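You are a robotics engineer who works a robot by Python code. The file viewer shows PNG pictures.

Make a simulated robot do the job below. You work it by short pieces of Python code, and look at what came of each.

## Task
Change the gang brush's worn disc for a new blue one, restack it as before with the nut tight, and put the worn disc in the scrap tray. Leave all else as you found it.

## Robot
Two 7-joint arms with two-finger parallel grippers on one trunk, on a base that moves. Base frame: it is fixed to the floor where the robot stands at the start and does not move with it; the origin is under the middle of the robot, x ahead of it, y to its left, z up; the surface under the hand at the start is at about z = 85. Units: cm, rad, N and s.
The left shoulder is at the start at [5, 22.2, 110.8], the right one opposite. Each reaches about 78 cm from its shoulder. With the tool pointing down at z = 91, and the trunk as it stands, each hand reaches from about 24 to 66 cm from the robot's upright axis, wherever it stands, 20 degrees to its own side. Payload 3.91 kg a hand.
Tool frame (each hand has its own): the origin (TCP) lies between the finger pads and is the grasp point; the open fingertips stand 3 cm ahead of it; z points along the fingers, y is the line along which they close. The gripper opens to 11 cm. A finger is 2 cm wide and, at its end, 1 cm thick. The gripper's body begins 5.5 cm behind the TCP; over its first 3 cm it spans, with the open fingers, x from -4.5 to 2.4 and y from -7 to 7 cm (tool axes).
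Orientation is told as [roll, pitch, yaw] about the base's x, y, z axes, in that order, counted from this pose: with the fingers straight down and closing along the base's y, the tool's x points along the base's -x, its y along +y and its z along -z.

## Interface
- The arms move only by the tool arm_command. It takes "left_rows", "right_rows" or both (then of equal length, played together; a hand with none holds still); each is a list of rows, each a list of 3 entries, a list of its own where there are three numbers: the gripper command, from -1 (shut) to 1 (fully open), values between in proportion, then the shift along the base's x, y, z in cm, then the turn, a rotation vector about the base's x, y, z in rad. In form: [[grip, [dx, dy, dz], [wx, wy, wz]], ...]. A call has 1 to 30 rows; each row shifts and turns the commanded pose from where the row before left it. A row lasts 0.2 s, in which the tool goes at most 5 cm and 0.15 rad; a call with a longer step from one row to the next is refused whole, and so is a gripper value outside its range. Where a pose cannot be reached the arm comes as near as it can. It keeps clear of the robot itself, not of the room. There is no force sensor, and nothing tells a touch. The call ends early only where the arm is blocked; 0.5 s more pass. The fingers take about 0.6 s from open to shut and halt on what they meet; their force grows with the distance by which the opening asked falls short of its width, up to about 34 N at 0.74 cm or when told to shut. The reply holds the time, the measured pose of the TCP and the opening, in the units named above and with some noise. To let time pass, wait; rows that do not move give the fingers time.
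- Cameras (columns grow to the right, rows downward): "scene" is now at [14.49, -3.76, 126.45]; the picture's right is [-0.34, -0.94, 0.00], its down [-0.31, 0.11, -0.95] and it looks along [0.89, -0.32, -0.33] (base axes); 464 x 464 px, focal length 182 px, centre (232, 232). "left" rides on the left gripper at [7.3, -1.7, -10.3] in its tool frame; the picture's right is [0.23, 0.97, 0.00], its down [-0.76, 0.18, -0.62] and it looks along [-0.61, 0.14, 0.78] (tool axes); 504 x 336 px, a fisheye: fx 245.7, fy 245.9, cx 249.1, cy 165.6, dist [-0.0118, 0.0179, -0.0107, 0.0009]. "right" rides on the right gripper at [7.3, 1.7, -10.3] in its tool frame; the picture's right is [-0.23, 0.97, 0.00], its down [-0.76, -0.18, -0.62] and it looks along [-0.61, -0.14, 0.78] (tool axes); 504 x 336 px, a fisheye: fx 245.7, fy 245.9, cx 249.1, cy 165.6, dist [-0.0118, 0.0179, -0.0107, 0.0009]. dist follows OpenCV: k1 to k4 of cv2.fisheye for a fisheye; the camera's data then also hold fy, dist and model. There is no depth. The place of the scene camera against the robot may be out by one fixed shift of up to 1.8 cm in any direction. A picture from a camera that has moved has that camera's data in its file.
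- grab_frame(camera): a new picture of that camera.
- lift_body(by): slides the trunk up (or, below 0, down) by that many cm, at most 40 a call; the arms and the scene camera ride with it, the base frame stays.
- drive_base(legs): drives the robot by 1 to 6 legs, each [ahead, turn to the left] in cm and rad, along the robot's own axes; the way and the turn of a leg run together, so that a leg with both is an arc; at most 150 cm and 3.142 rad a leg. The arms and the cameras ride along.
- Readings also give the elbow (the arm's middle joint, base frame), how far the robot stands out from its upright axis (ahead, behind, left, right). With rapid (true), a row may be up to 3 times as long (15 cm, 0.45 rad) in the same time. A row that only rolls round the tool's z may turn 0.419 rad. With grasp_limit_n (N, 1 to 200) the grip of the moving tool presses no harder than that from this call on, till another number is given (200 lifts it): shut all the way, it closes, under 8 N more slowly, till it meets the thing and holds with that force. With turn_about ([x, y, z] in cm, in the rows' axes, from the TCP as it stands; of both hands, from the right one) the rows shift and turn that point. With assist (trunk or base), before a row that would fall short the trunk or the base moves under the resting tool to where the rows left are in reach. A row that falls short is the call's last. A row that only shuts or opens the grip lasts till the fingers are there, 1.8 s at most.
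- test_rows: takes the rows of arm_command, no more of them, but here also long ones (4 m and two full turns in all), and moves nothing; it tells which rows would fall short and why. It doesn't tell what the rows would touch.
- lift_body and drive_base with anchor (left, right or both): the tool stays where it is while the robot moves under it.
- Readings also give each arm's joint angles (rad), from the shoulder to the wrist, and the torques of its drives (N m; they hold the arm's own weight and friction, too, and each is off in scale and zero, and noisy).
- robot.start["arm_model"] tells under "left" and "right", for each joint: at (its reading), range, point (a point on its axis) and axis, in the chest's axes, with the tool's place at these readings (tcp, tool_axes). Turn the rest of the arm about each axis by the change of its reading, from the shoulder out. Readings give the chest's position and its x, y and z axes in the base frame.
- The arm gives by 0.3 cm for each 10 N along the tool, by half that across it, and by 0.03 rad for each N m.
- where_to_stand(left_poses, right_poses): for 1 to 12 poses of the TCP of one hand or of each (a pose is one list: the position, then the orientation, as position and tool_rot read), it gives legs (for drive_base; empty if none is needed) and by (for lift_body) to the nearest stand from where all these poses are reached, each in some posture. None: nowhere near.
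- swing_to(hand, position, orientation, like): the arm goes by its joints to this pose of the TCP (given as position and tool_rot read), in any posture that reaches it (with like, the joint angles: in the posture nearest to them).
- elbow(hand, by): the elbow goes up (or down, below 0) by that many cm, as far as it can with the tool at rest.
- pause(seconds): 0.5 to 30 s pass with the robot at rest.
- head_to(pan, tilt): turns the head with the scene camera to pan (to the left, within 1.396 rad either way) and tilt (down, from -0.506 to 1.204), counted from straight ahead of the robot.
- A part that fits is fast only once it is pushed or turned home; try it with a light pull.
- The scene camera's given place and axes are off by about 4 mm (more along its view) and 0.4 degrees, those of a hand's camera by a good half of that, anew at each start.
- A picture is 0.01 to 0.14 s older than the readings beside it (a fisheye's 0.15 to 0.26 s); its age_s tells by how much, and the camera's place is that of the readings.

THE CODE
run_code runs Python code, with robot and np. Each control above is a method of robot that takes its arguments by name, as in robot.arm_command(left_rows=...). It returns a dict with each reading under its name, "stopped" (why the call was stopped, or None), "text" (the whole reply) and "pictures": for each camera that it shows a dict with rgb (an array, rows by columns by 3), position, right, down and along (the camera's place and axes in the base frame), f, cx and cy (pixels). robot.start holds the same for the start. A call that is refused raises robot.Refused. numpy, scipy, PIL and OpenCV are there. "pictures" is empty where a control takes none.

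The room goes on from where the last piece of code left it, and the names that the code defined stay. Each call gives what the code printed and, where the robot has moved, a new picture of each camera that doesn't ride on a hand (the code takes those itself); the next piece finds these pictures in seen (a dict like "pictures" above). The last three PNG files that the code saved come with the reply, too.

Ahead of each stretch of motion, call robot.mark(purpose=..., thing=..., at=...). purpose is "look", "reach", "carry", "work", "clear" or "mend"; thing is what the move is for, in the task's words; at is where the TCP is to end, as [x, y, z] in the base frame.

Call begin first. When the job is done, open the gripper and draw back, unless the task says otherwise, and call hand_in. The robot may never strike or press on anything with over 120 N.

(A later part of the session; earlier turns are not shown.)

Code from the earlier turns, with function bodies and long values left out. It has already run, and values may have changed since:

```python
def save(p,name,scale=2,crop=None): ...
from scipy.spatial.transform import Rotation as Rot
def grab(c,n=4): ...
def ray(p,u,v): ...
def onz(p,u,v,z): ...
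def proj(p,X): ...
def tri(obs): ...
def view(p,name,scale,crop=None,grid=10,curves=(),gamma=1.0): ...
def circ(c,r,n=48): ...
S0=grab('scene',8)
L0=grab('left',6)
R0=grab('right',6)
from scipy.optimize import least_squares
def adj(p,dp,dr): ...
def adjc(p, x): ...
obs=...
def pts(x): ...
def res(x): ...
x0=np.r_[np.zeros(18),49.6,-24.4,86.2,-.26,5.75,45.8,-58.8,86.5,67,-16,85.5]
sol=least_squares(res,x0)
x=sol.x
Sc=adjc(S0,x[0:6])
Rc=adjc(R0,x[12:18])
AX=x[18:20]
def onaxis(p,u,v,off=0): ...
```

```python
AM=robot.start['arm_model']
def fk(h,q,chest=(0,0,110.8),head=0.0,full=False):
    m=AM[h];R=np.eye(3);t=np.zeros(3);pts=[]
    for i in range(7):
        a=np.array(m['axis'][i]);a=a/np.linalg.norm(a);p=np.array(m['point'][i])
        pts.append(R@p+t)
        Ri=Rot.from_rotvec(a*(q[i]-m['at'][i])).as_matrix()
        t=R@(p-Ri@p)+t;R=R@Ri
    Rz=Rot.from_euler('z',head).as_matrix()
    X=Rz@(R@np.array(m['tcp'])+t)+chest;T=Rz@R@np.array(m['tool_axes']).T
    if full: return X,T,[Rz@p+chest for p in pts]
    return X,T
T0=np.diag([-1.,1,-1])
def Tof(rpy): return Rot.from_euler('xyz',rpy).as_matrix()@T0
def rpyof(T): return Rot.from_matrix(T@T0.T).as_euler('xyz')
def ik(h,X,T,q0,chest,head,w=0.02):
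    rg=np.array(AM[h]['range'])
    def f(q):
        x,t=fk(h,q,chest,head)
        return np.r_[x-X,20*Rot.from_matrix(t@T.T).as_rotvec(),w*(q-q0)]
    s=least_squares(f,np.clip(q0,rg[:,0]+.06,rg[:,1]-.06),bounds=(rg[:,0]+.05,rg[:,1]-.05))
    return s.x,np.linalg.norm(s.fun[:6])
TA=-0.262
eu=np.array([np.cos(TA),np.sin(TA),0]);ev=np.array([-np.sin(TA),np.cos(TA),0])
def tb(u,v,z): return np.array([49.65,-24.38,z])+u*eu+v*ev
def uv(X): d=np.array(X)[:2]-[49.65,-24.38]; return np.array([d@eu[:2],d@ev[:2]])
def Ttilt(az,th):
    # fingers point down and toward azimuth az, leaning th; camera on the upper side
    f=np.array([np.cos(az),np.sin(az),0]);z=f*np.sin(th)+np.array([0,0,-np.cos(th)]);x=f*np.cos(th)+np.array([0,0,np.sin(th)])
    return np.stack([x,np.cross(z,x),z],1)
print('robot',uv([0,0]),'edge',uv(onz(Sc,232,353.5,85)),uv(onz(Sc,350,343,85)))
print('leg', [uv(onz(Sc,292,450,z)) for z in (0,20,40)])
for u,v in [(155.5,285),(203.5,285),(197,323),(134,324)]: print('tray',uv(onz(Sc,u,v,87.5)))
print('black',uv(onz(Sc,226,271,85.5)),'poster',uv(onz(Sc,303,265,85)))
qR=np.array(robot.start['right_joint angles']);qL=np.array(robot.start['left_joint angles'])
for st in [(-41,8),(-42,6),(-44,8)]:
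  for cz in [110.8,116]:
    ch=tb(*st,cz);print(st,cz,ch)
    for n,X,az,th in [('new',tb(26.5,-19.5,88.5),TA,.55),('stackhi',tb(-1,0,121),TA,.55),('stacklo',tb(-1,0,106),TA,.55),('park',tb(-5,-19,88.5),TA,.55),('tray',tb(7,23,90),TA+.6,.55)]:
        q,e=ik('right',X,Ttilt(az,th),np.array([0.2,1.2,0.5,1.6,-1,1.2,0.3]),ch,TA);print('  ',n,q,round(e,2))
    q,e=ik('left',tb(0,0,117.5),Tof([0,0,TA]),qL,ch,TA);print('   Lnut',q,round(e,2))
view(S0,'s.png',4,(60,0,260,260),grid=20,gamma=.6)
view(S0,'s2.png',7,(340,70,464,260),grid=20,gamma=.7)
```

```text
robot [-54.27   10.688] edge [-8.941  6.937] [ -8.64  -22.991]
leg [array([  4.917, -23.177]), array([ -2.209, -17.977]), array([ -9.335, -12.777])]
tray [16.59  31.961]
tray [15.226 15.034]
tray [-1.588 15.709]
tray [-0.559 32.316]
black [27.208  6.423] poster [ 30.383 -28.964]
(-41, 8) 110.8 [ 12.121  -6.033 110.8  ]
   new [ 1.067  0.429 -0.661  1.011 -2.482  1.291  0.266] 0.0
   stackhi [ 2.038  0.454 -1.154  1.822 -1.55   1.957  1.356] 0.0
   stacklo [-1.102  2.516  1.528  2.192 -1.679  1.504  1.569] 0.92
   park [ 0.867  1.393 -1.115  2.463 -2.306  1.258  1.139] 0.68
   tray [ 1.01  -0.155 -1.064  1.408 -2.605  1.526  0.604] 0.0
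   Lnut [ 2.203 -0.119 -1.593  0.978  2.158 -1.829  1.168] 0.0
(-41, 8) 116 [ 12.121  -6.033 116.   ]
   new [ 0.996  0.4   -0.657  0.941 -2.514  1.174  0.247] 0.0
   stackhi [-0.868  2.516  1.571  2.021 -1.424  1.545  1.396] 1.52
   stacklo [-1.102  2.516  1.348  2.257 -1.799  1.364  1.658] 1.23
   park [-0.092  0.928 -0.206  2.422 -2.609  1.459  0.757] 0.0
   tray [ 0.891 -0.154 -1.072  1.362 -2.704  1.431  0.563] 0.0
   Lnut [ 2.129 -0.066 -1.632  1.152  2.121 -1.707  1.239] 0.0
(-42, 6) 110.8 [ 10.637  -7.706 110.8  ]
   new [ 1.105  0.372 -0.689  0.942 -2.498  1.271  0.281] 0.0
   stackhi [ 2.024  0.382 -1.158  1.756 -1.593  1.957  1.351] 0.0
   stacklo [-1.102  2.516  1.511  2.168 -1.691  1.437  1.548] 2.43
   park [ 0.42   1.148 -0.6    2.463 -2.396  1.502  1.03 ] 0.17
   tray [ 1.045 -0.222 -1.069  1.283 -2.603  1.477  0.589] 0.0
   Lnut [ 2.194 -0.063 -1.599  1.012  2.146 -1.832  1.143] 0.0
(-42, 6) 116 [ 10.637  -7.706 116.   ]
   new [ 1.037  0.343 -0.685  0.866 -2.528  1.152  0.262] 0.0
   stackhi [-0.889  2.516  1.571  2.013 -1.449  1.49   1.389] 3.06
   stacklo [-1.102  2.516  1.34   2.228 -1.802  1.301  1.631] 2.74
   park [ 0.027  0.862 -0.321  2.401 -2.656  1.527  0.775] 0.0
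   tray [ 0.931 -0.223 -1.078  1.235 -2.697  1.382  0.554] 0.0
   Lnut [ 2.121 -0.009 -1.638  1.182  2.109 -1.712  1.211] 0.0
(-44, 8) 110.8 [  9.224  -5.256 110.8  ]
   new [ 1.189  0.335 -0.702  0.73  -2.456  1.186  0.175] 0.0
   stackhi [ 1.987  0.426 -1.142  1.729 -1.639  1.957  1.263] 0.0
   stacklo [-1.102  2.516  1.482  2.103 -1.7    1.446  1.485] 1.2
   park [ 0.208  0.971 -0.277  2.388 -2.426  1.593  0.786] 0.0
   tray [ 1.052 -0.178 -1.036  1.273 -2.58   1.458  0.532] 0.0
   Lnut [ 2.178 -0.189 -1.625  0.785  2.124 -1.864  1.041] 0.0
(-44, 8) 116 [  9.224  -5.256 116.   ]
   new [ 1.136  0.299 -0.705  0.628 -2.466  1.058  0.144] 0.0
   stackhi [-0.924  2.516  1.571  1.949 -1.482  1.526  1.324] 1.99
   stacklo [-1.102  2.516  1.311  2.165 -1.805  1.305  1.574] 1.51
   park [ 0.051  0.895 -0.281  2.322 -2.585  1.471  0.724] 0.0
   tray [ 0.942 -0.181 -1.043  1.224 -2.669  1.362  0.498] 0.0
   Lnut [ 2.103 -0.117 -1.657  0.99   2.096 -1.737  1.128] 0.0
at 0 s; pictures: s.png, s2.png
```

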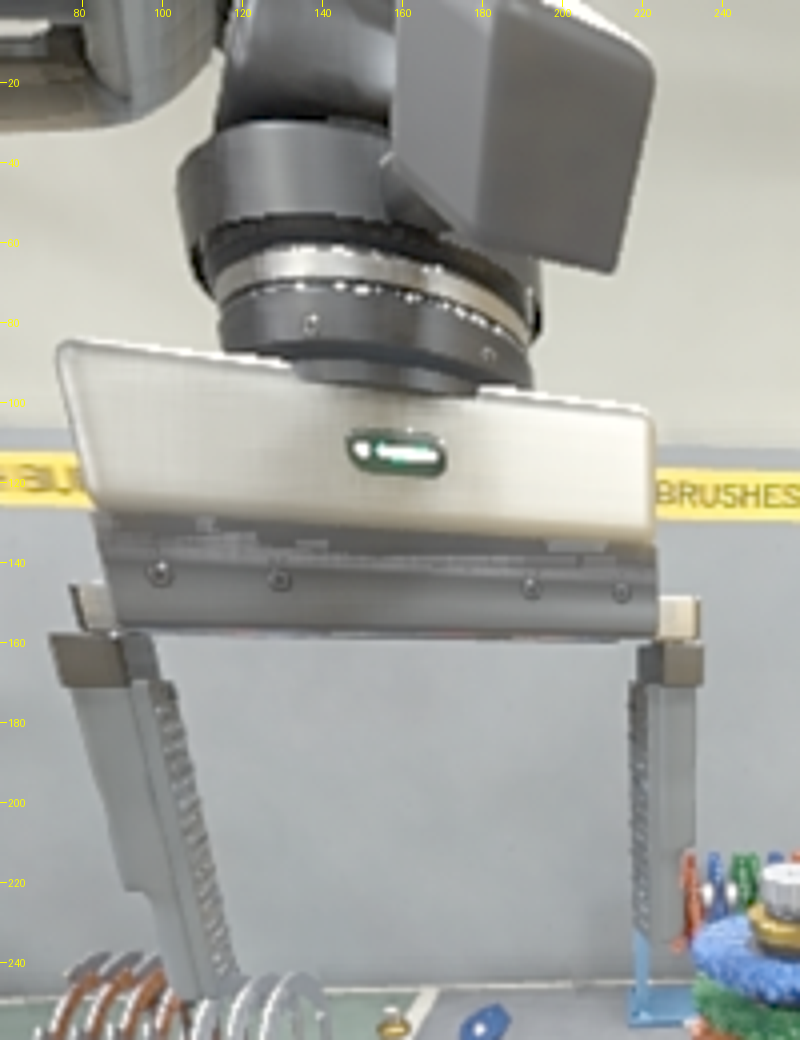

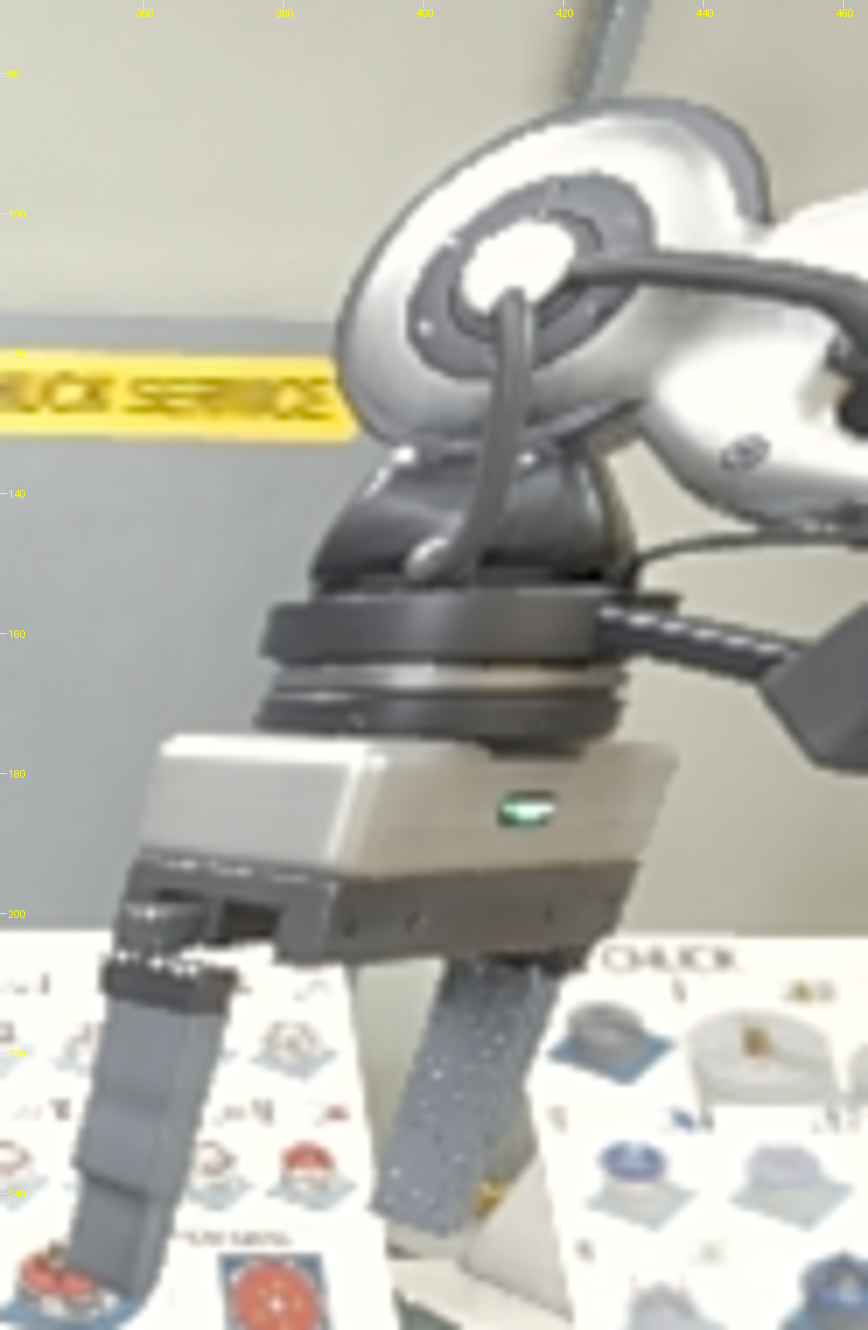

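```python
def pose(X,T): return [[float(a) for a in X],[float(a) for a in rpyof(T)]]
tg=[('new',tb(26.5,-19.5,88.5),TA,.55),('stackhi',tb(-1,0,121),TA,.55),('stacklo',tb(-1,0,106),TA,.55),('park',tb(-3,-19,88.5),TA,.55),('tray',tb(7,23,90),TA+.6,.55)]
try:
    r=robot.where_to_stand(right_poses=[pose(X,Ttilt(az,th)) for n,X,az,th in tg],left_poses=[pose(tb(0,0,117.5),Tof([0,0,TA]))]);print(r['text'])
except Exception as e: print(e)
rng=np.random.default_rng(0)
def ikbest(h,X,T,q0,ch,hd):
    rg=np.array(AM[h]['range']);mid=rg.mean(1);half=(rg[:,1]-rg[:,0])/2
    def f(q):
        x,t=fk(h,q,ch,hd)
        return np.r_[x-X,20*Rot.from_matrix(t@T.T).as_rotvec(),0.3*((q-mid)/half)**4]
    s=least_squares(f,q0,bounds=(rg[:,0]+.02,rg[:,1]-.02));return s.x,np.linalg.norm(s.fun[:6]),np.min(half-abs(s.x-mid))
for st in [(-43,8),(-45,7)]:
  for cz in [116,121]:
    ch=tb(*st,cz);print(st,cz,ch)
    for n,X,az,th in tg:
        q,e,m=ikbest('right',X,Ttilt(az,th),np.array([1.0,0.8,-0.9,1.6,-1.7,1.4,0.9]),ch,TA);print('  ',n,q,round(e,2),round(m,2))
    q,e,m=ikbest('left',tb(0,0,117.5),Tof([0,0,TA]),qL,ch,TA);print('   Lnut',q,round(e,2),round(m,2))
```

```text
a pose must be a list of 6 entries
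(-43, 8) 116 [ 10.19   -5.515 116.   ]
   new [ 1.364  0.463 -1.564  0.75  -1.835  0.856  0.384] 0.0 0.71
   stackhi [ 2.334  0.535 -1.684  1.906 -1.399  1.508  1.355] 0.0 0.5
   stacklo [ 2.01   0.559 -1.791  2.158 -1.806  1.394  1.631] 0.0 0.36
   park [ 0.932  1.277 -1.334  2.287 -2.466  1.15   1.171] 0.01 0.23
   tray [ 1.42  -0.076 -1.716  1.272 -2.114  1.03   0.926] 0.0 0.33
   Lnut [ 2.134 -0.1   -1.685  1.048  2.141 -1.707  1.155] 0.01 0.3
(-43, 8) 121 [ 10.19   -5.515 121.   ]
   new [ 1.276  0.384 -1.556  0.592 -1.81   0.758  0.306] 0.0 0.56
   stackhi [ 2.241  0.554 -1.714  2.018 -1.513  1.455  1.453] 0.0 0.5
   stacklo [ 1.867  0.552 -1.826  2.182 -1.977  1.388  1.695] 0.0 0.33
   park [ 0.698  1.21  -1.236  2.194 -2.616  1.085  1.177] 0.01 0.25
   tray [ 1.313 -0.098 -1.747  1.192 -2.201  0.961  0.921] 0.0 0.3
   Lnut [ 2.038 -0.063 -1.689  1.175  2.056 -1.621  1.222] 0.0 0.34
(-45, 7) 116 [  7.999  -5.963 116.   ]
   new [ 1.365  0.311 -1.534  0.482 -1.76   0.845  0.229] 0.0 0.45
   stackhi [ 2.309  0.485 -1.699  1.822 -1.419  1.492  1.32 ] 0.0 0.52
   stacklo [ 1.987  0.517 -1.788  2.068 -1.812  1.381  1.588] 0.0 0.44
   park [ 1.054  1.207 -1.435  2.222 -2.441  1.155  1.183] 0.01 0.29
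   tray [ 1.405 -0.134 -1.691  1.129 -2.08   1.007  0.828] 0.0 0.27
   Lnut [ 2.118 -0.102 -1.705  0.975  2.127 -1.724  1.084] 0.01 0.28
(-45, 7) 121 [  7.999  -5.963 121.   ]
   new [ 1.281  0.158 -1.482  0.174 -1.677  0.739  0.024] 0.27 0.14
   stackhi [ 2.216  0.507 -1.724  1.933 -1.531  1.442  1.417] 0.0 0.57
   stacklo [ 1.85   0.513 -1.818  2.091 -1.972  1.371  1.649] 0.0 0.42
   park [ 0.872  1.153 -1.39   2.132 -2.584  1.083  1.204] 0.01 0.28
   tray [ 1.297 -0.16  -1.718  1.042 -2.157  0.933  0.815] 0.0 0.24
   Lnut [ 2.024 -0.059 -1.704  1.108  2.045 -1.636  1.152] 0.0 0.34
at 0 s; pictures: none, as the robot has not moved
```

```python
for st in [(-42.4,12.2),(-42.6,10)]:
  for cz in [117]:
    ch=tb(*st,cz);print(st,cz,ch)
    for n,X,az,th in tg:
        q,e,m=ikbest('right',X,Ttilt(az,th),np.array([1.0,0.8,-0.9,1.6,-1.7,1.4,0.9]),ch,TA);print('  ',n,q,round(e,2),round(m,2))
    for z in (117.5,123):
        q,e,m=ikbest('left',tb(0,0,z),Tof([0,0,TA]),qL,ch,TA);print('   Lnut',q,round(e,2),round(m,2))
```

```text
(-42.4, 12.2) 117 [ 11.857  -1.614 117.   ]
   new [ 1.331  0.528 -1.528  0.729 -1.795  0.829  0.273] 0.0 0.69
   stackhi [ 2.319  0.686 -1.682  2.011 -1.426  1.52   1.313] 0.0 0.49
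   stacklo [ 1.96   0.726 -1.777  2.254 -1.865  1.408  1.565] 0.0 0.26
   park [ 0.525  1.379 -0.945  2.252 -2.441  1.036  1.031] 0.01 0.26
   tray [ 1.422  0.066 -1.748  1.44  -2.153  1.014  0.974] 0.0 0.47
   Lnut [ 2.098 -0.242 -1.655  0.903  2.105 -1.722  1.165] 0.01 0.16
   Lnut [ 2.193 -0.325 -1.653  0.67   2.168 -1.85   1.057] 0.02 0.08
(-42.6, 10) 117 [ 11.094  -3.687 117.   ]
   new [ 1.34   0.496 -1.55   0.744 -1.822  0.834  0.338] 0.0 0.71
   stackhi [ 2.319  0.61  -1.685  1.975 -1.421  1.508  1.351] 0.0 0.5
   stacklo [ 1.975  0.637 -1.79   2.214 -1.851  1.4    1.614] 0.0 0.3
   park [ 0.739  1.327 -1.167  2.269 -2.476  1.089  1.109] 0.01 0.24
   tray [ 1.413 -0.008 -1.738  1.355 -2.143  1.017  0.958] 0.0 0.39
   Lnut [ 2.109 -0.158 -1.67   1.008  2.118 -1.701  1.175] 0.01 0.24
   Lnut [ 2.205 -0.227 -1.672  0.804  2.192 -1.82   1.079] 0.01 0.17
at 0 s; pictures: none, as the robot has not moved
```

```python
def show(r):
    print('t',r['time_s'],'stopped',r['stopped'])
    for h in ['left','right']:
        print(h,r[h+'_position'],r[h+'_tool_rot'],'gap',r[h+'_finger_gap'],'q',r[h+'_joint angles'],'tq',r[h+'_joint torques'])
    print('base',r['robot x, y, heading'],'chest',r['chest position'])
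robot.mark(purpose='reach',thing='nut of the gang brush',at=[49.6,-24.4,117.5])
r=robot.lift_body(by=7)
r=robot.drive_base(legs=[[12.5,-0.32]]);show(r);print(r['text'])
S1=grab('scene',6);L1=grab('left',6);R1=grab('right',6)
view(S1,'s.png',2.5,grid=20);view(L1,'l.png',2.5,grid=20);view(R1,'r.png',2.5,grid=20)
```

```text
t 3.1 stopped None
left [42.58, -17.13, 129.67] [0.0, 0.002, -0.323] gap 11.02 q [2.334, 0.04, -1.485, 1.237, 2.285, -1.885, 1.349] tq [7.26, 3.11, 5.27, -2.7, 0.02, -0.03, 0.03]
right [31.15, -51.43, 123.08] [0.0, 0.002, -0.32] gap 11.02 q [-0.106, 2.011, 0.569, 1.682, -1.052, 1.925, -2.786] tq [5.75, 9.04, 4.88, -2.45, 0.03, 0.06, -0.08]
base [11.94, -1.85, -0.321] chest [11.95, -1.92, 117.72]
time_s: 3.1
left_position: [42.58, -17.13, 129.67]
left_tool_rot: [0.0, 0.002, -0.323]
left_finger_gap: 11.02
left_joint angles: [2.334, 0.04, -1.485, 1.237, 2.285, -1.885, 1.349]
left_joint torques: [7.26, 3.11, 5.27, -2.7, 0.02, -0.03, 0.03]
left_elbow: [44.1, 10.21, 138.53]
right_position: [31.15, -51.43, 123.08]
right_tool_rot: [0.0, 0.002, -0.32]
right_finger_gap: 11.02
right_joint angles: [-0.106, 2.011, 0.569, 1.682, -1.052, 1.925, -2.786]
right_joint torques: [5.75, 9.04, 4.88, -2.45, 0.03, 0.06, -0.08]
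right_elbow: [4.47, -50.77, 131.21]
trunk travel left (down, up): [-42.0, 6.2]
robot x, y, heading: [11.94, -1.85, -0.321]
stands out: [38.4, 29.3, 29.3, 55.5]
chest position: [11.95, -1.92, 117.72]
chest axes: [[0.9492, -0.3148, -0.0004], [0.3148, 0.9492, 0.0003], [0.0002, -0.0004, 1.0]]
head pan, tilt: [-0.344, 0.333]
at 3 s; pictures: scene, s.png, l.png, r.png
```

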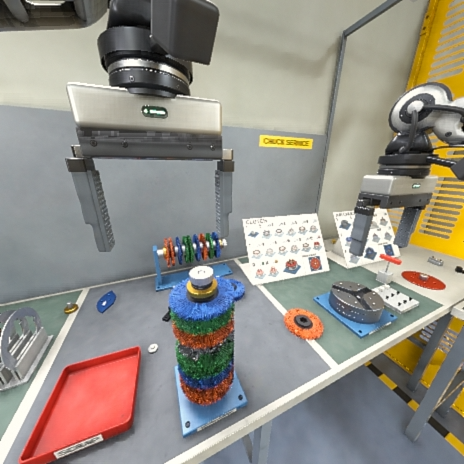

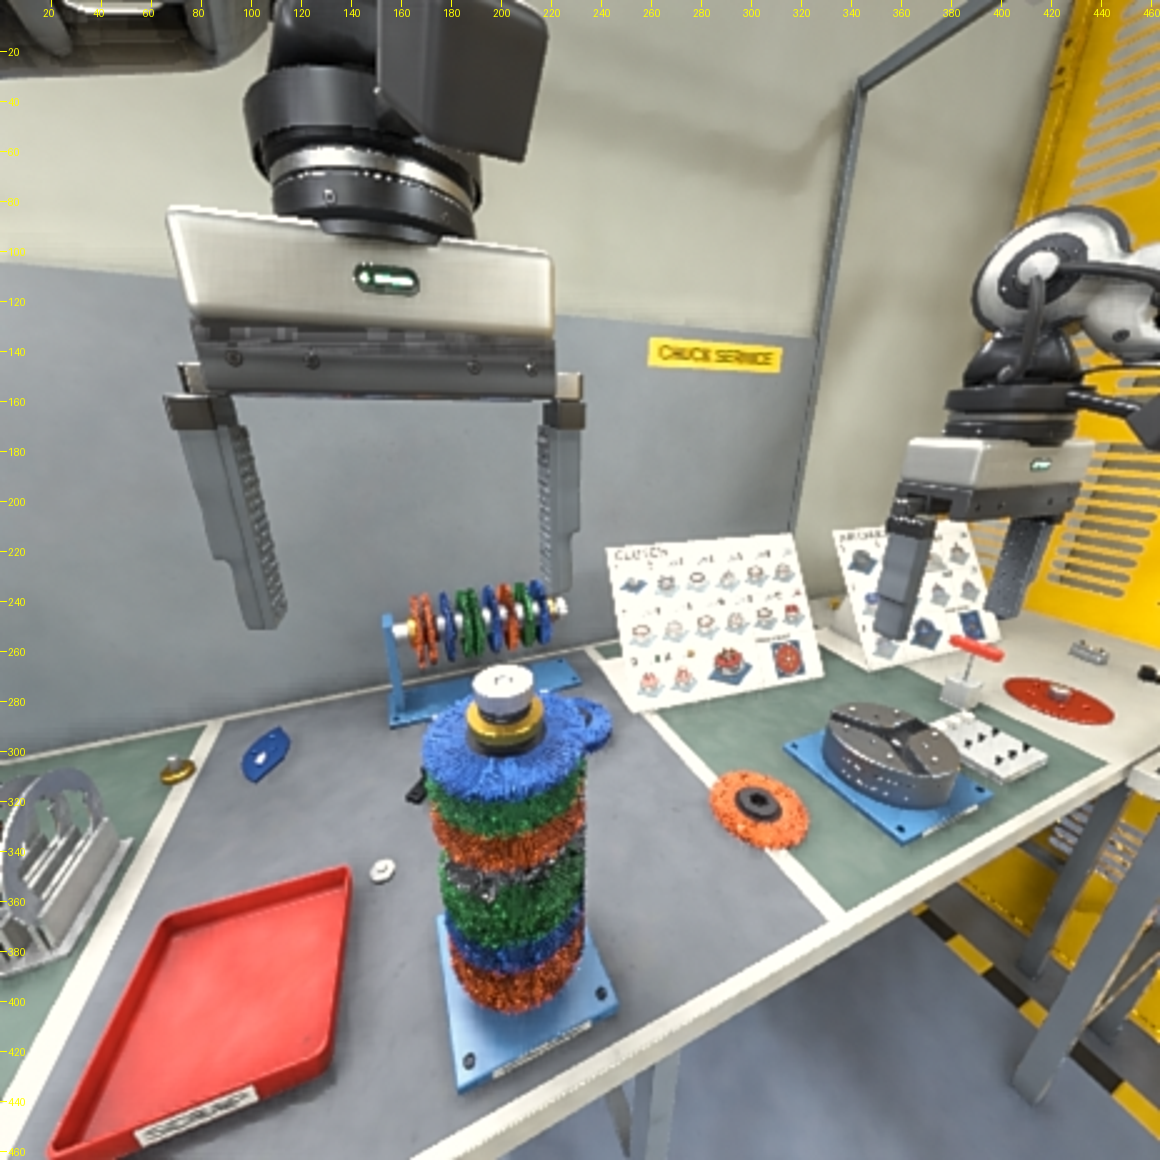

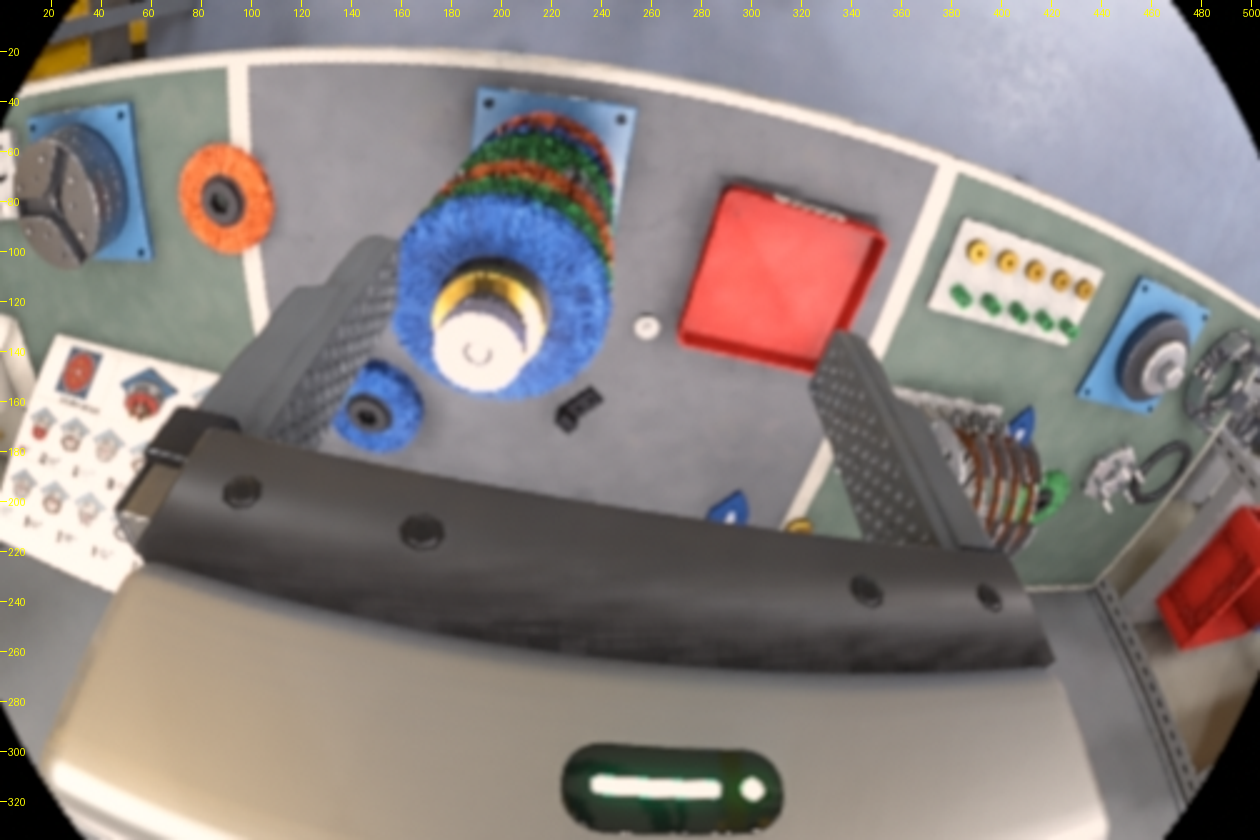

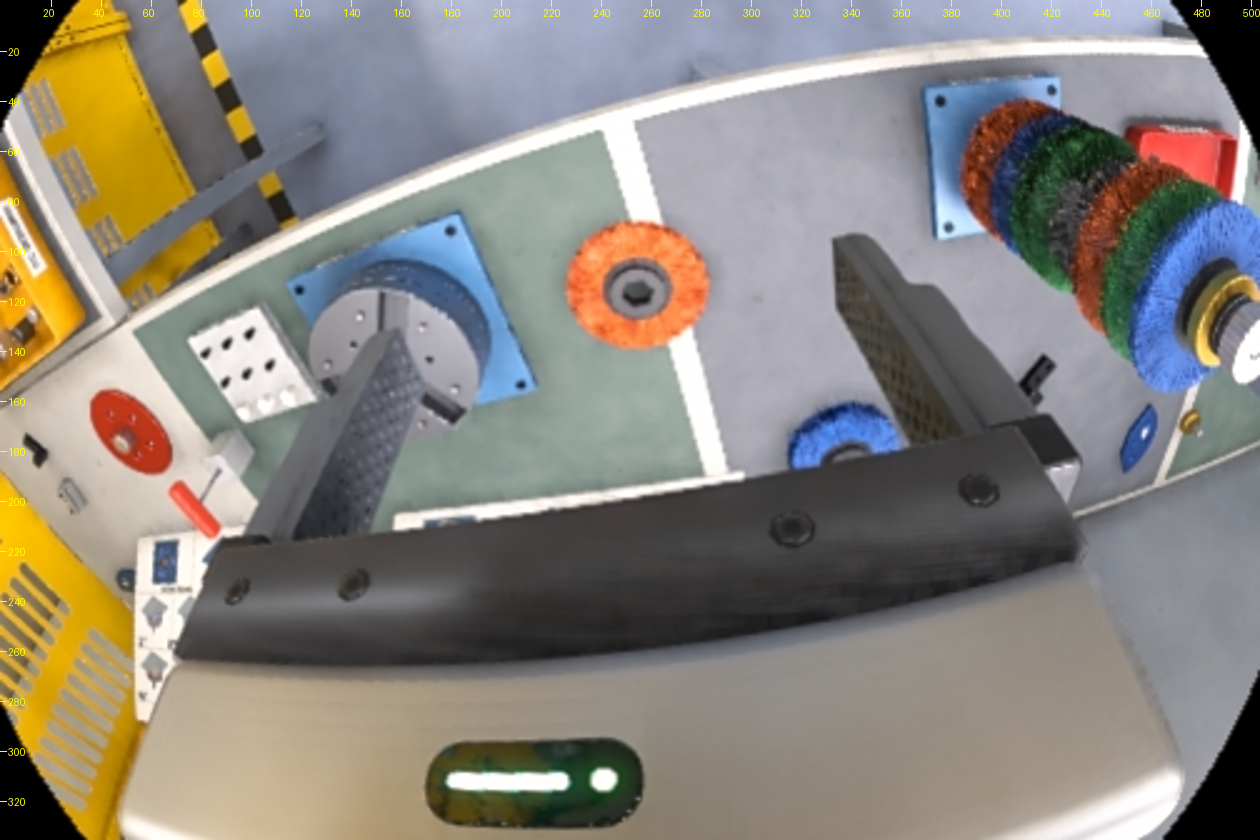

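```python
L1=grab('left',12);S1=grab('scene',12)
print({k:v for k,v in S1.items() if k!='rgb'})
view(L1,'l.png',12,(130,95,230,185),grid=5,gamma=1.6);view(S1,'s.png',12,(148,222,250,315),grid=5,gamma=1.0);view(R1,'r.png',8,(360,20,504,170),grid=10)
```

```text
{'position': array([ 24.51, -10.13, 133.44]), 'right': array([-0.617, -0.787, -0.   ]), 'down': array([-0.257,  0.202, -0.945]), 'along': array([ 0.744, -0.582, -0.327]), 'f': 181.9, 'cx': 232.0, 'cy': 232.0, 'age_s': 0.047}
at 3 s; pictures: l.png, s.png, r.png
```

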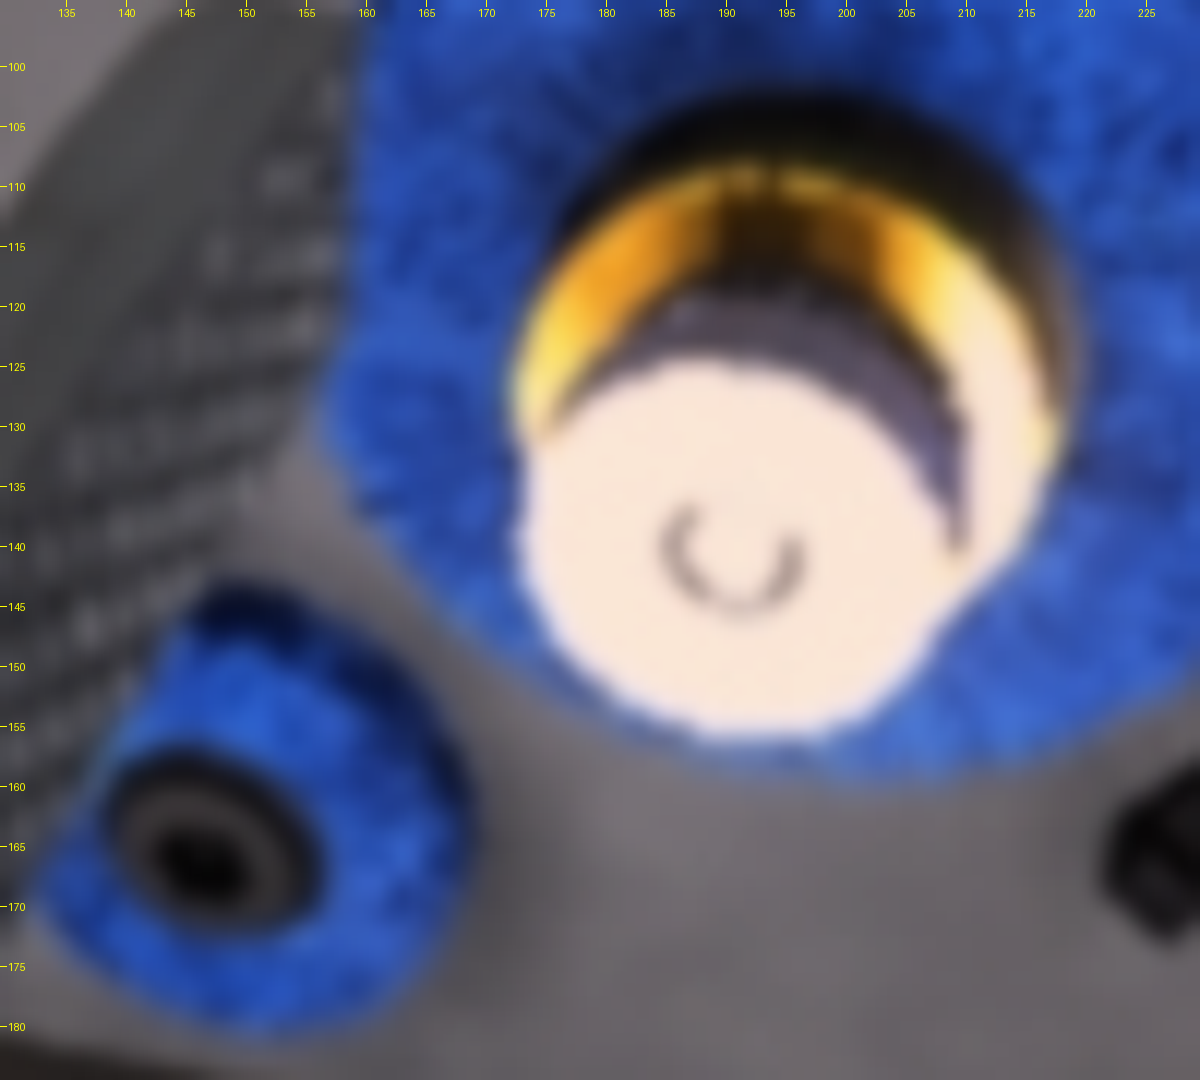

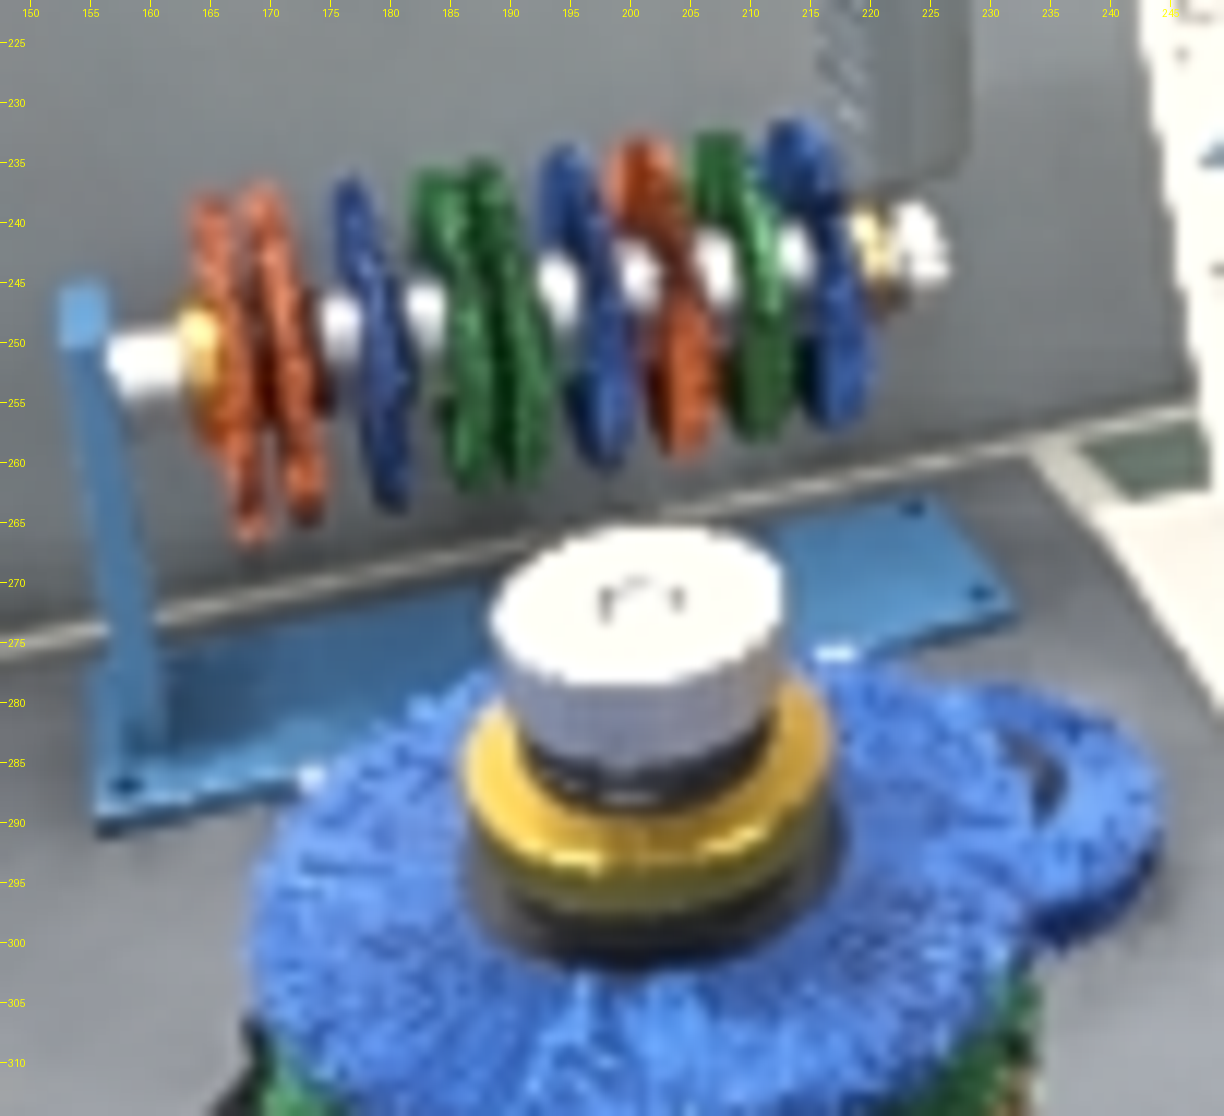

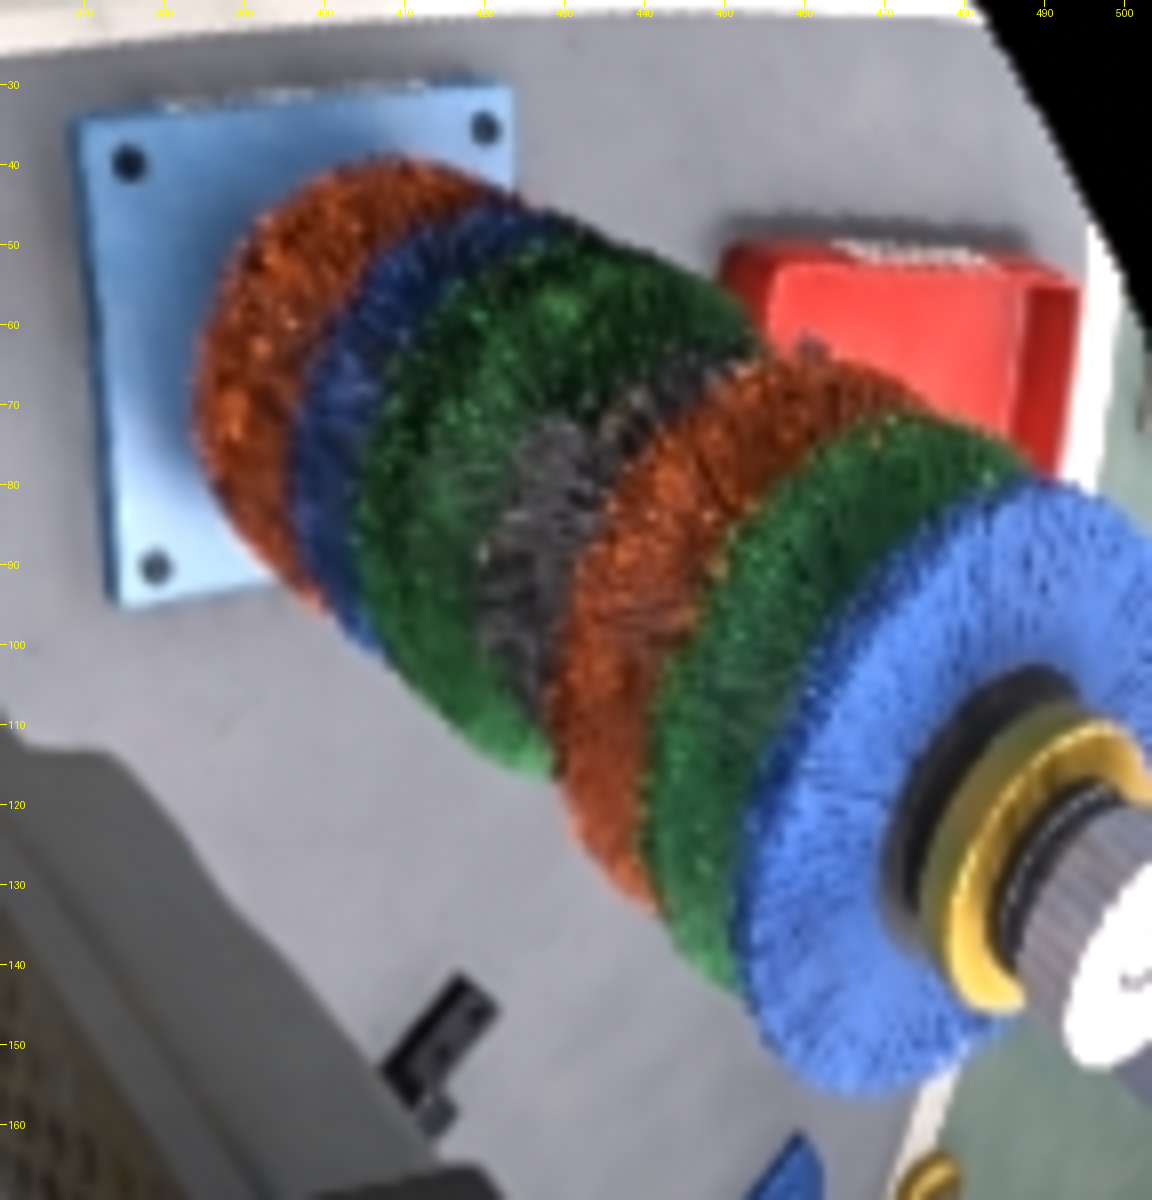

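```python
def blob(p,u,v,rad=4,dark=True):
    g=p['rgb'].astype(float).mean(2)
    for _ in range(3):
        yy,xx=np.mgrid[int(round(v))-rad-1:int(round(v))+rad+2,int(round(u))-rad-1:int(round(u))+rad+2]
        m=np.hypot(xx-u,yy-v)<=rad;w=g[yy,xx]
        if dark: w=-w
        lo=np.median(w[m]);hi=w[m].max();w=np.clip(w-(lo+0.25*(hi-lo)),0,None)*m
        u,v=(w*xx).sum()/w.sum(),(w*yy).sum()/w.sum()
    return round(u,2),round(v,2)
IM={'S0':S0,'L0':L0,'R0':R0,'S1':S1,'L1':L1,'R1':R1}
OB=[]
for k,l in {'FL':[('S0',235.6,338.5),('L0',174.5,83.5),('R0',384.5,89.2),('L1',247.8,47.2),('R1',420.1,35.6),('S1',187.3,423.3)],
 'FR':[('S0',280.2,335.3),('L0',126,64),('R0',329,81.3),('L1',194.6,40.8),('R1',375.5,39.8),('S1',240,396.3)],
 'BL':[('L0',158.5,127.5)],'BR':[('R0',317.8,136.5),('R1',379,90.3)]}.items():
    for c,u,v in l:
        b=blob(IM[c],u,v,3 if c[0]=='S' else 4);OB.append((k,c,*b,0.3));print(k,c,u,v,b)
OB+=[('BL','S0',231.3,305.8,.6),('nut','S0',259.5,217.8,.4),('nut','S1',200.7,271.9,.4),('nut','L1',190.6,140.2,.4),
 ('wa','S0',212.4,289.8,.5),('wa','L0',172.3,163.5,.5),('wa','S1',152.5,347.6,.5),('wa','L1',258.2,130,.5),
 ('or','L0',28.3,72.8,.8),('or','R0',172.3,131.8,.5),('or','S0',353.5,299,.6),('or','R1',254,116.3,.6),('or','L1',87.5,80.5,.7),('or','S1',303.7,319.3,.6)]
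FREE={'nut':[49.6,-24.4,115.8],'wa':[67,-16.6,85.5],'or':[46.2,-59.2,87]}
def camfix(p,kind,x):
    if kind=='S': return adj(adjc(p,x[0:6]),x[18:21],np.zeros(3))
    return adjc(p,x[6:12] if kind=='L' else x[12:18])
def bundle(extra=None):
    names=list(FREE)
    def P(x):
        c=x[21:24];a=x[24];h=x[25];ex=np.array([np.cos(a),np.sin(a),0]);ey=np.array([-np.sin(a),np.cos(a),0])
        d={'FL':c-h*ex+h*ey,'FR':c-h*ex-h*ey,'BL':c+h*ex+h*ey,'BR':c+h*ex-h*ey,'C':c}
        for i,n in enumerate(names): d[n]=x[26+3*i:29+3*i]
        return d
    def res(x):
        X=P(x);C={k:camfix(p,k[0],x) for k,p in IM.items()};r=[]
        for k,c,u,v,s in OB: r+=list((proj(C[c],X[k])[0]-[u,v])/s)
        r+=list(x[0:3]/.35)+list(x[3:6]/0.006)+list(x[6:9]/.2)+list(x[9:12]/.004)+list(x[12:15]/.2)+list(x[15:18]/.004)+list(x[18:21]/1.1)
        if extra: r+=list(extra(X,x))
        return np.array(r)
    x0=np.r_[np.zeros(21),49.6,-24.4,86,-.26,5.8,np.concatenate([FREE[n] for n in names])]
    s=least_squares(res,x0);return s.x,P(s.x),s.fun
CAL,PT,fun=bundle()
print(CAL[:18].reshape(3,6),CAL[18:26],PT)
print([(o[0],o[1],fun[2*i:2*i+2].round(1)) for i,o in enumerate(OB) if np.abs(fun[2*i:2*i+2]).max()>1.5])
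def F(p):
    kind='S' if p.get('model')!='fisheye' else p['kind']
    return camfix(p,kind,CAL)
for k,p in IM.items(): p['kind']=k[0]
print('new blue',[onz(F(L1),146.5,166,z) for z in (87,88,89)])
```

```text
FL S0 235.6 338.5 (np.float64(235.82), np.float64(338.73))
FL L0 174.5 83.5 (np.float64(174.52), np.float64(83.69))
FL R0 384.5 89.2 (np.float64(384.5), np.float64(89.39))
FL L1 247.8 47.2 (np.float64(247.91), np.float64(47.39))
FL R1 420.1 35.6 (np.float64(420.15), np.float64(35.62))
FL S1 187.3 423.3 (np.float64(187.49), np.float64(423.83))
FR S0 280.2 335.3 (np.float64(280.19), np.float64(335.53))
FR L0 126 64 (np.float64(125.9), np.float64(64.14))
FR R0 329 81.3 (np.float64(329.34), np.float64(81.7))
FR L1 194.6 40.8 (np.float64(195.15), np.float64(40.93))
FR R1 375.5 39.8 (np.float64(375.66), np.float64(40.09))
FR S1 240 396.3 (np.float64(239.9), np.float64(397.06))
BL L0 158.5 127.5 (np.float64(156.15), np.float64(126.44))
BR R0 317.8 136.5 (np.float64(317.97), np.float64(136.79))
BR R1 379 90.3 (np.float64(379.01), np.float64(90.56))
[[ 0.183 -0.069  0.077 -0.007  0.004 -0.002]
 [ 0.041 -0.108  0.035 -0.001  0.002  0.003]
 [-0.007  0.121 -0.011  0.001  0.001 -0.002]] [ -0.989  -0.636   0.399  49.488 -24.383  86.171  -0.27    5.752] {'FL': array([ 45.477, -17.307,  86.171]), 'FR': array([ 42.412, -28.394,  86.171]), 'BL': array([ 56.565, -20.372,  86.171]), 'BR': array([ 53.499, -31.459,  86.171]), 'C': array([ 49.488, -24.383,  86.171]), 'nut': array([ 49.541, -24.345, 116.003]), 'wa': array([ 66.624, -16.58 ,  85.992]), 'or': array([ 45.862, -58.977,  86.258])}
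[('FL', 'L0', array([-1.9, -0.6])), ('FL', 'R0', array([-0.9,  1.9])), ('FL', 'L1', array([-0.8,  1.7])), ('FR', 'L0', array([-0.8, -2.1])), ('BL', 'L0', array([5.1, 1.5]))]
new blue [array([ 74.308, -49.794,  87.   ]), array([ 73.565, -49.159,  88.   ]), array([ 72.823, -48.523,  89.   ])]
at 3 s; pictures: none, as the robot has not moved
```

```python
OB=[o for o in OB if not(o[0]=='BL' and o[1]=='L0')]+[('BL','L0',158.5,127.5,.5)]
CAL,PT,fun=bundle();print(PT)
_g=grab
def grab(c,n=4):
    p=_g(c,n);p['kind']=c[0].upper();return p
def reading(n=6):
    rs=[robot.grab_frame(camera='scene') for _ in range(n)]
    return rs
rr=robot.grab_frame(camera='scene');print(rr.keys())
LAST=r
CMD={h:[np.array(r[h+'_position'],float),Tof(r[h+'_tool_rot'])] for h in ['left','right']}
GR={'left':1.0,'right':1.0}
def gv(gap): return float(np.clip(gap/11*2-1,-1,1))
def seg(h,X=None,T=None,rv=None,g=None,v=4.0,w=0.14,n=None,ease=False,st=None):
    """rows from the planned pose st to X,T (or by the rotation vector rv)"""
    X0,Ta,g0=st
    d=np.zeros(3) if X is None else np.array(X,float)-X0
    if rv is None: rv=np.zeros(3) if T is None else Rot.from_matrix(T@Ta.T).as_rotvec()
    rv=np.array(rv,float);g=g0 if g is None else g
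    if n is None: n=max(1,int(np.ceil(max(np.linalg.norm(d)/v,np.linalg.norm(rv)/w)-1e-6)))
    f=np.ones(n)
    if ease and n>=2: f=np.r_[np.ones(n-1),0.65,0.35]
    f=f/f.sum()
    rows=[[float(g),[float(a) for a in d*k],[float(a) for a in rv*k]] for k in f]
    st[0]=X0+d;st[1]=Rot.from_rotvec(rv).as_matrix()@Ta;st[2]=g
    return rows
def plan(h,segs):
    st=[CMD[h][0].copy(),CMD[h][1].copy(),GR[h]];rows=[]
    for s in segs: rows+=seg(h,st=st,**s)
    return rows,st
def run(left=None,right=None,test=False,quiet=False,**kw):
    global LAST
    pl={h:plan(h,s) for h,s in (('left',left),('right',right)) if s}
    N=max(len(p[0]) for p in pl.values())
    R={h+'_rows':p[0]+[[p[1][2],[0,0,0],[0,0,0]]]*(N-len(p[0])) for h,p in pl.items()}
    if test:
        t=robot.test_rows(**R);print(N,'rows:',t['text'][:900]);return t
    assert N<=30,N
    r=robot.arm_command(**R,**kw);LAST=r
    for h,p in pl.items():
        CMD[h]=[p[1][0],p[1][1]];GR[h]=p[1][2]
        e=np.array(r[h+'_position'])-CMD[h][0];er=Rot.from_matrix(Tof(r[h+'_tool_rot'])@CMD[h][1].T).as_rotvec()
        print(h,'t',r['time_s'],'pos',r[h+'_position'],'err',e.round(2),er.round(3),'gap',r[h+'_finger_gap'],'q',np.round(r[h+'_joint angles'],2),'tq',r[h+'_joint torques'],'chest z',r['chest position'][2])
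    if r['stopped']: print('STOPPED',r['stopped'],r['text'])
    return r
NUT=PT['nut'].copy()
run(left=[dict(X=NUT+[0,0,5.5],rv=[0,0,-3.95],w=.34),dict(X=NUT+[0,0,1.2]),dict(rv=[0,0,5.6],w=.4)],test=True)
```

```text
{'FL': array([ 45.398, -17.205,  86.08 ]), 'FR': array([ 42.386, -28.37 ,  86.08 ]), 'BL': array([ 56.563, -20.217,  86.08 ]), 'BR': array([ 53.551, -31.382,  86.08 ]), 'C': array([ 49.475, -24.293,  86.08 ]), 'nut': array([ 49.456, -24.295, 116.035]), 'wa': array([ 66.588, -16.568,  85.947]), 'or': array([ 45.76 , -58.912,  86.336])}
dict_keys(['stopped', 'text', 'taken', 'pictures'])
28 rows: every row is in reach
at 3 s; pictures: scene
```

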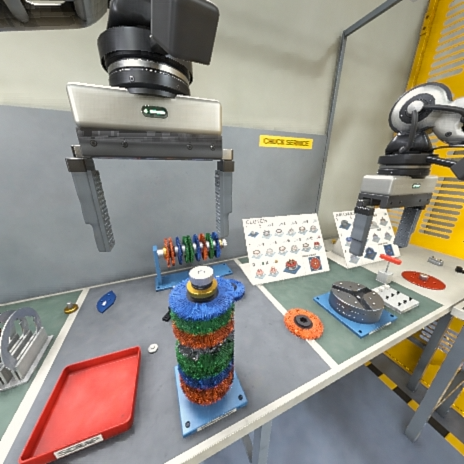

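```python
robot.mark(purpose='reach',thing='nut',at=[49.46,-24.3,117.2])
YL=-0.323-3.95
r=run(left=[dict(X=NUT+[0,0,5.5],rv=[0,0,-3.95],w=.33,g=gv(7.0),ease=True)],rapid=True)
L2=grab('left',8);S2=grab('scene',6)
cv=[(circ(NUT,2.2),(255,0,0)),(NUT,(255,0,0))]
view(F(L2),'l.png',5,(130,20,370,220),curves=cv);view(F(S2),'s.png',5,(120,140,290,330),curves=cv)
print(proj(F(L2),NUT))
```

```text
left t 6.1 pos [49.49, -24.07, 121.51] err [ 0.03  0.22 -0.02] [0.006 0.003 0.003] gap 6.98 q [ 2.05 -0.16 -1.45  0.94  1.94 -1.87 -2.76] tq [9.63, 2.61, 5.02, -1.03, 0.1, 0.04, 0.1] chest z 118.03
[[249.32  108.075]]
at 6 s; pictures: scene, l.png, s.png
```

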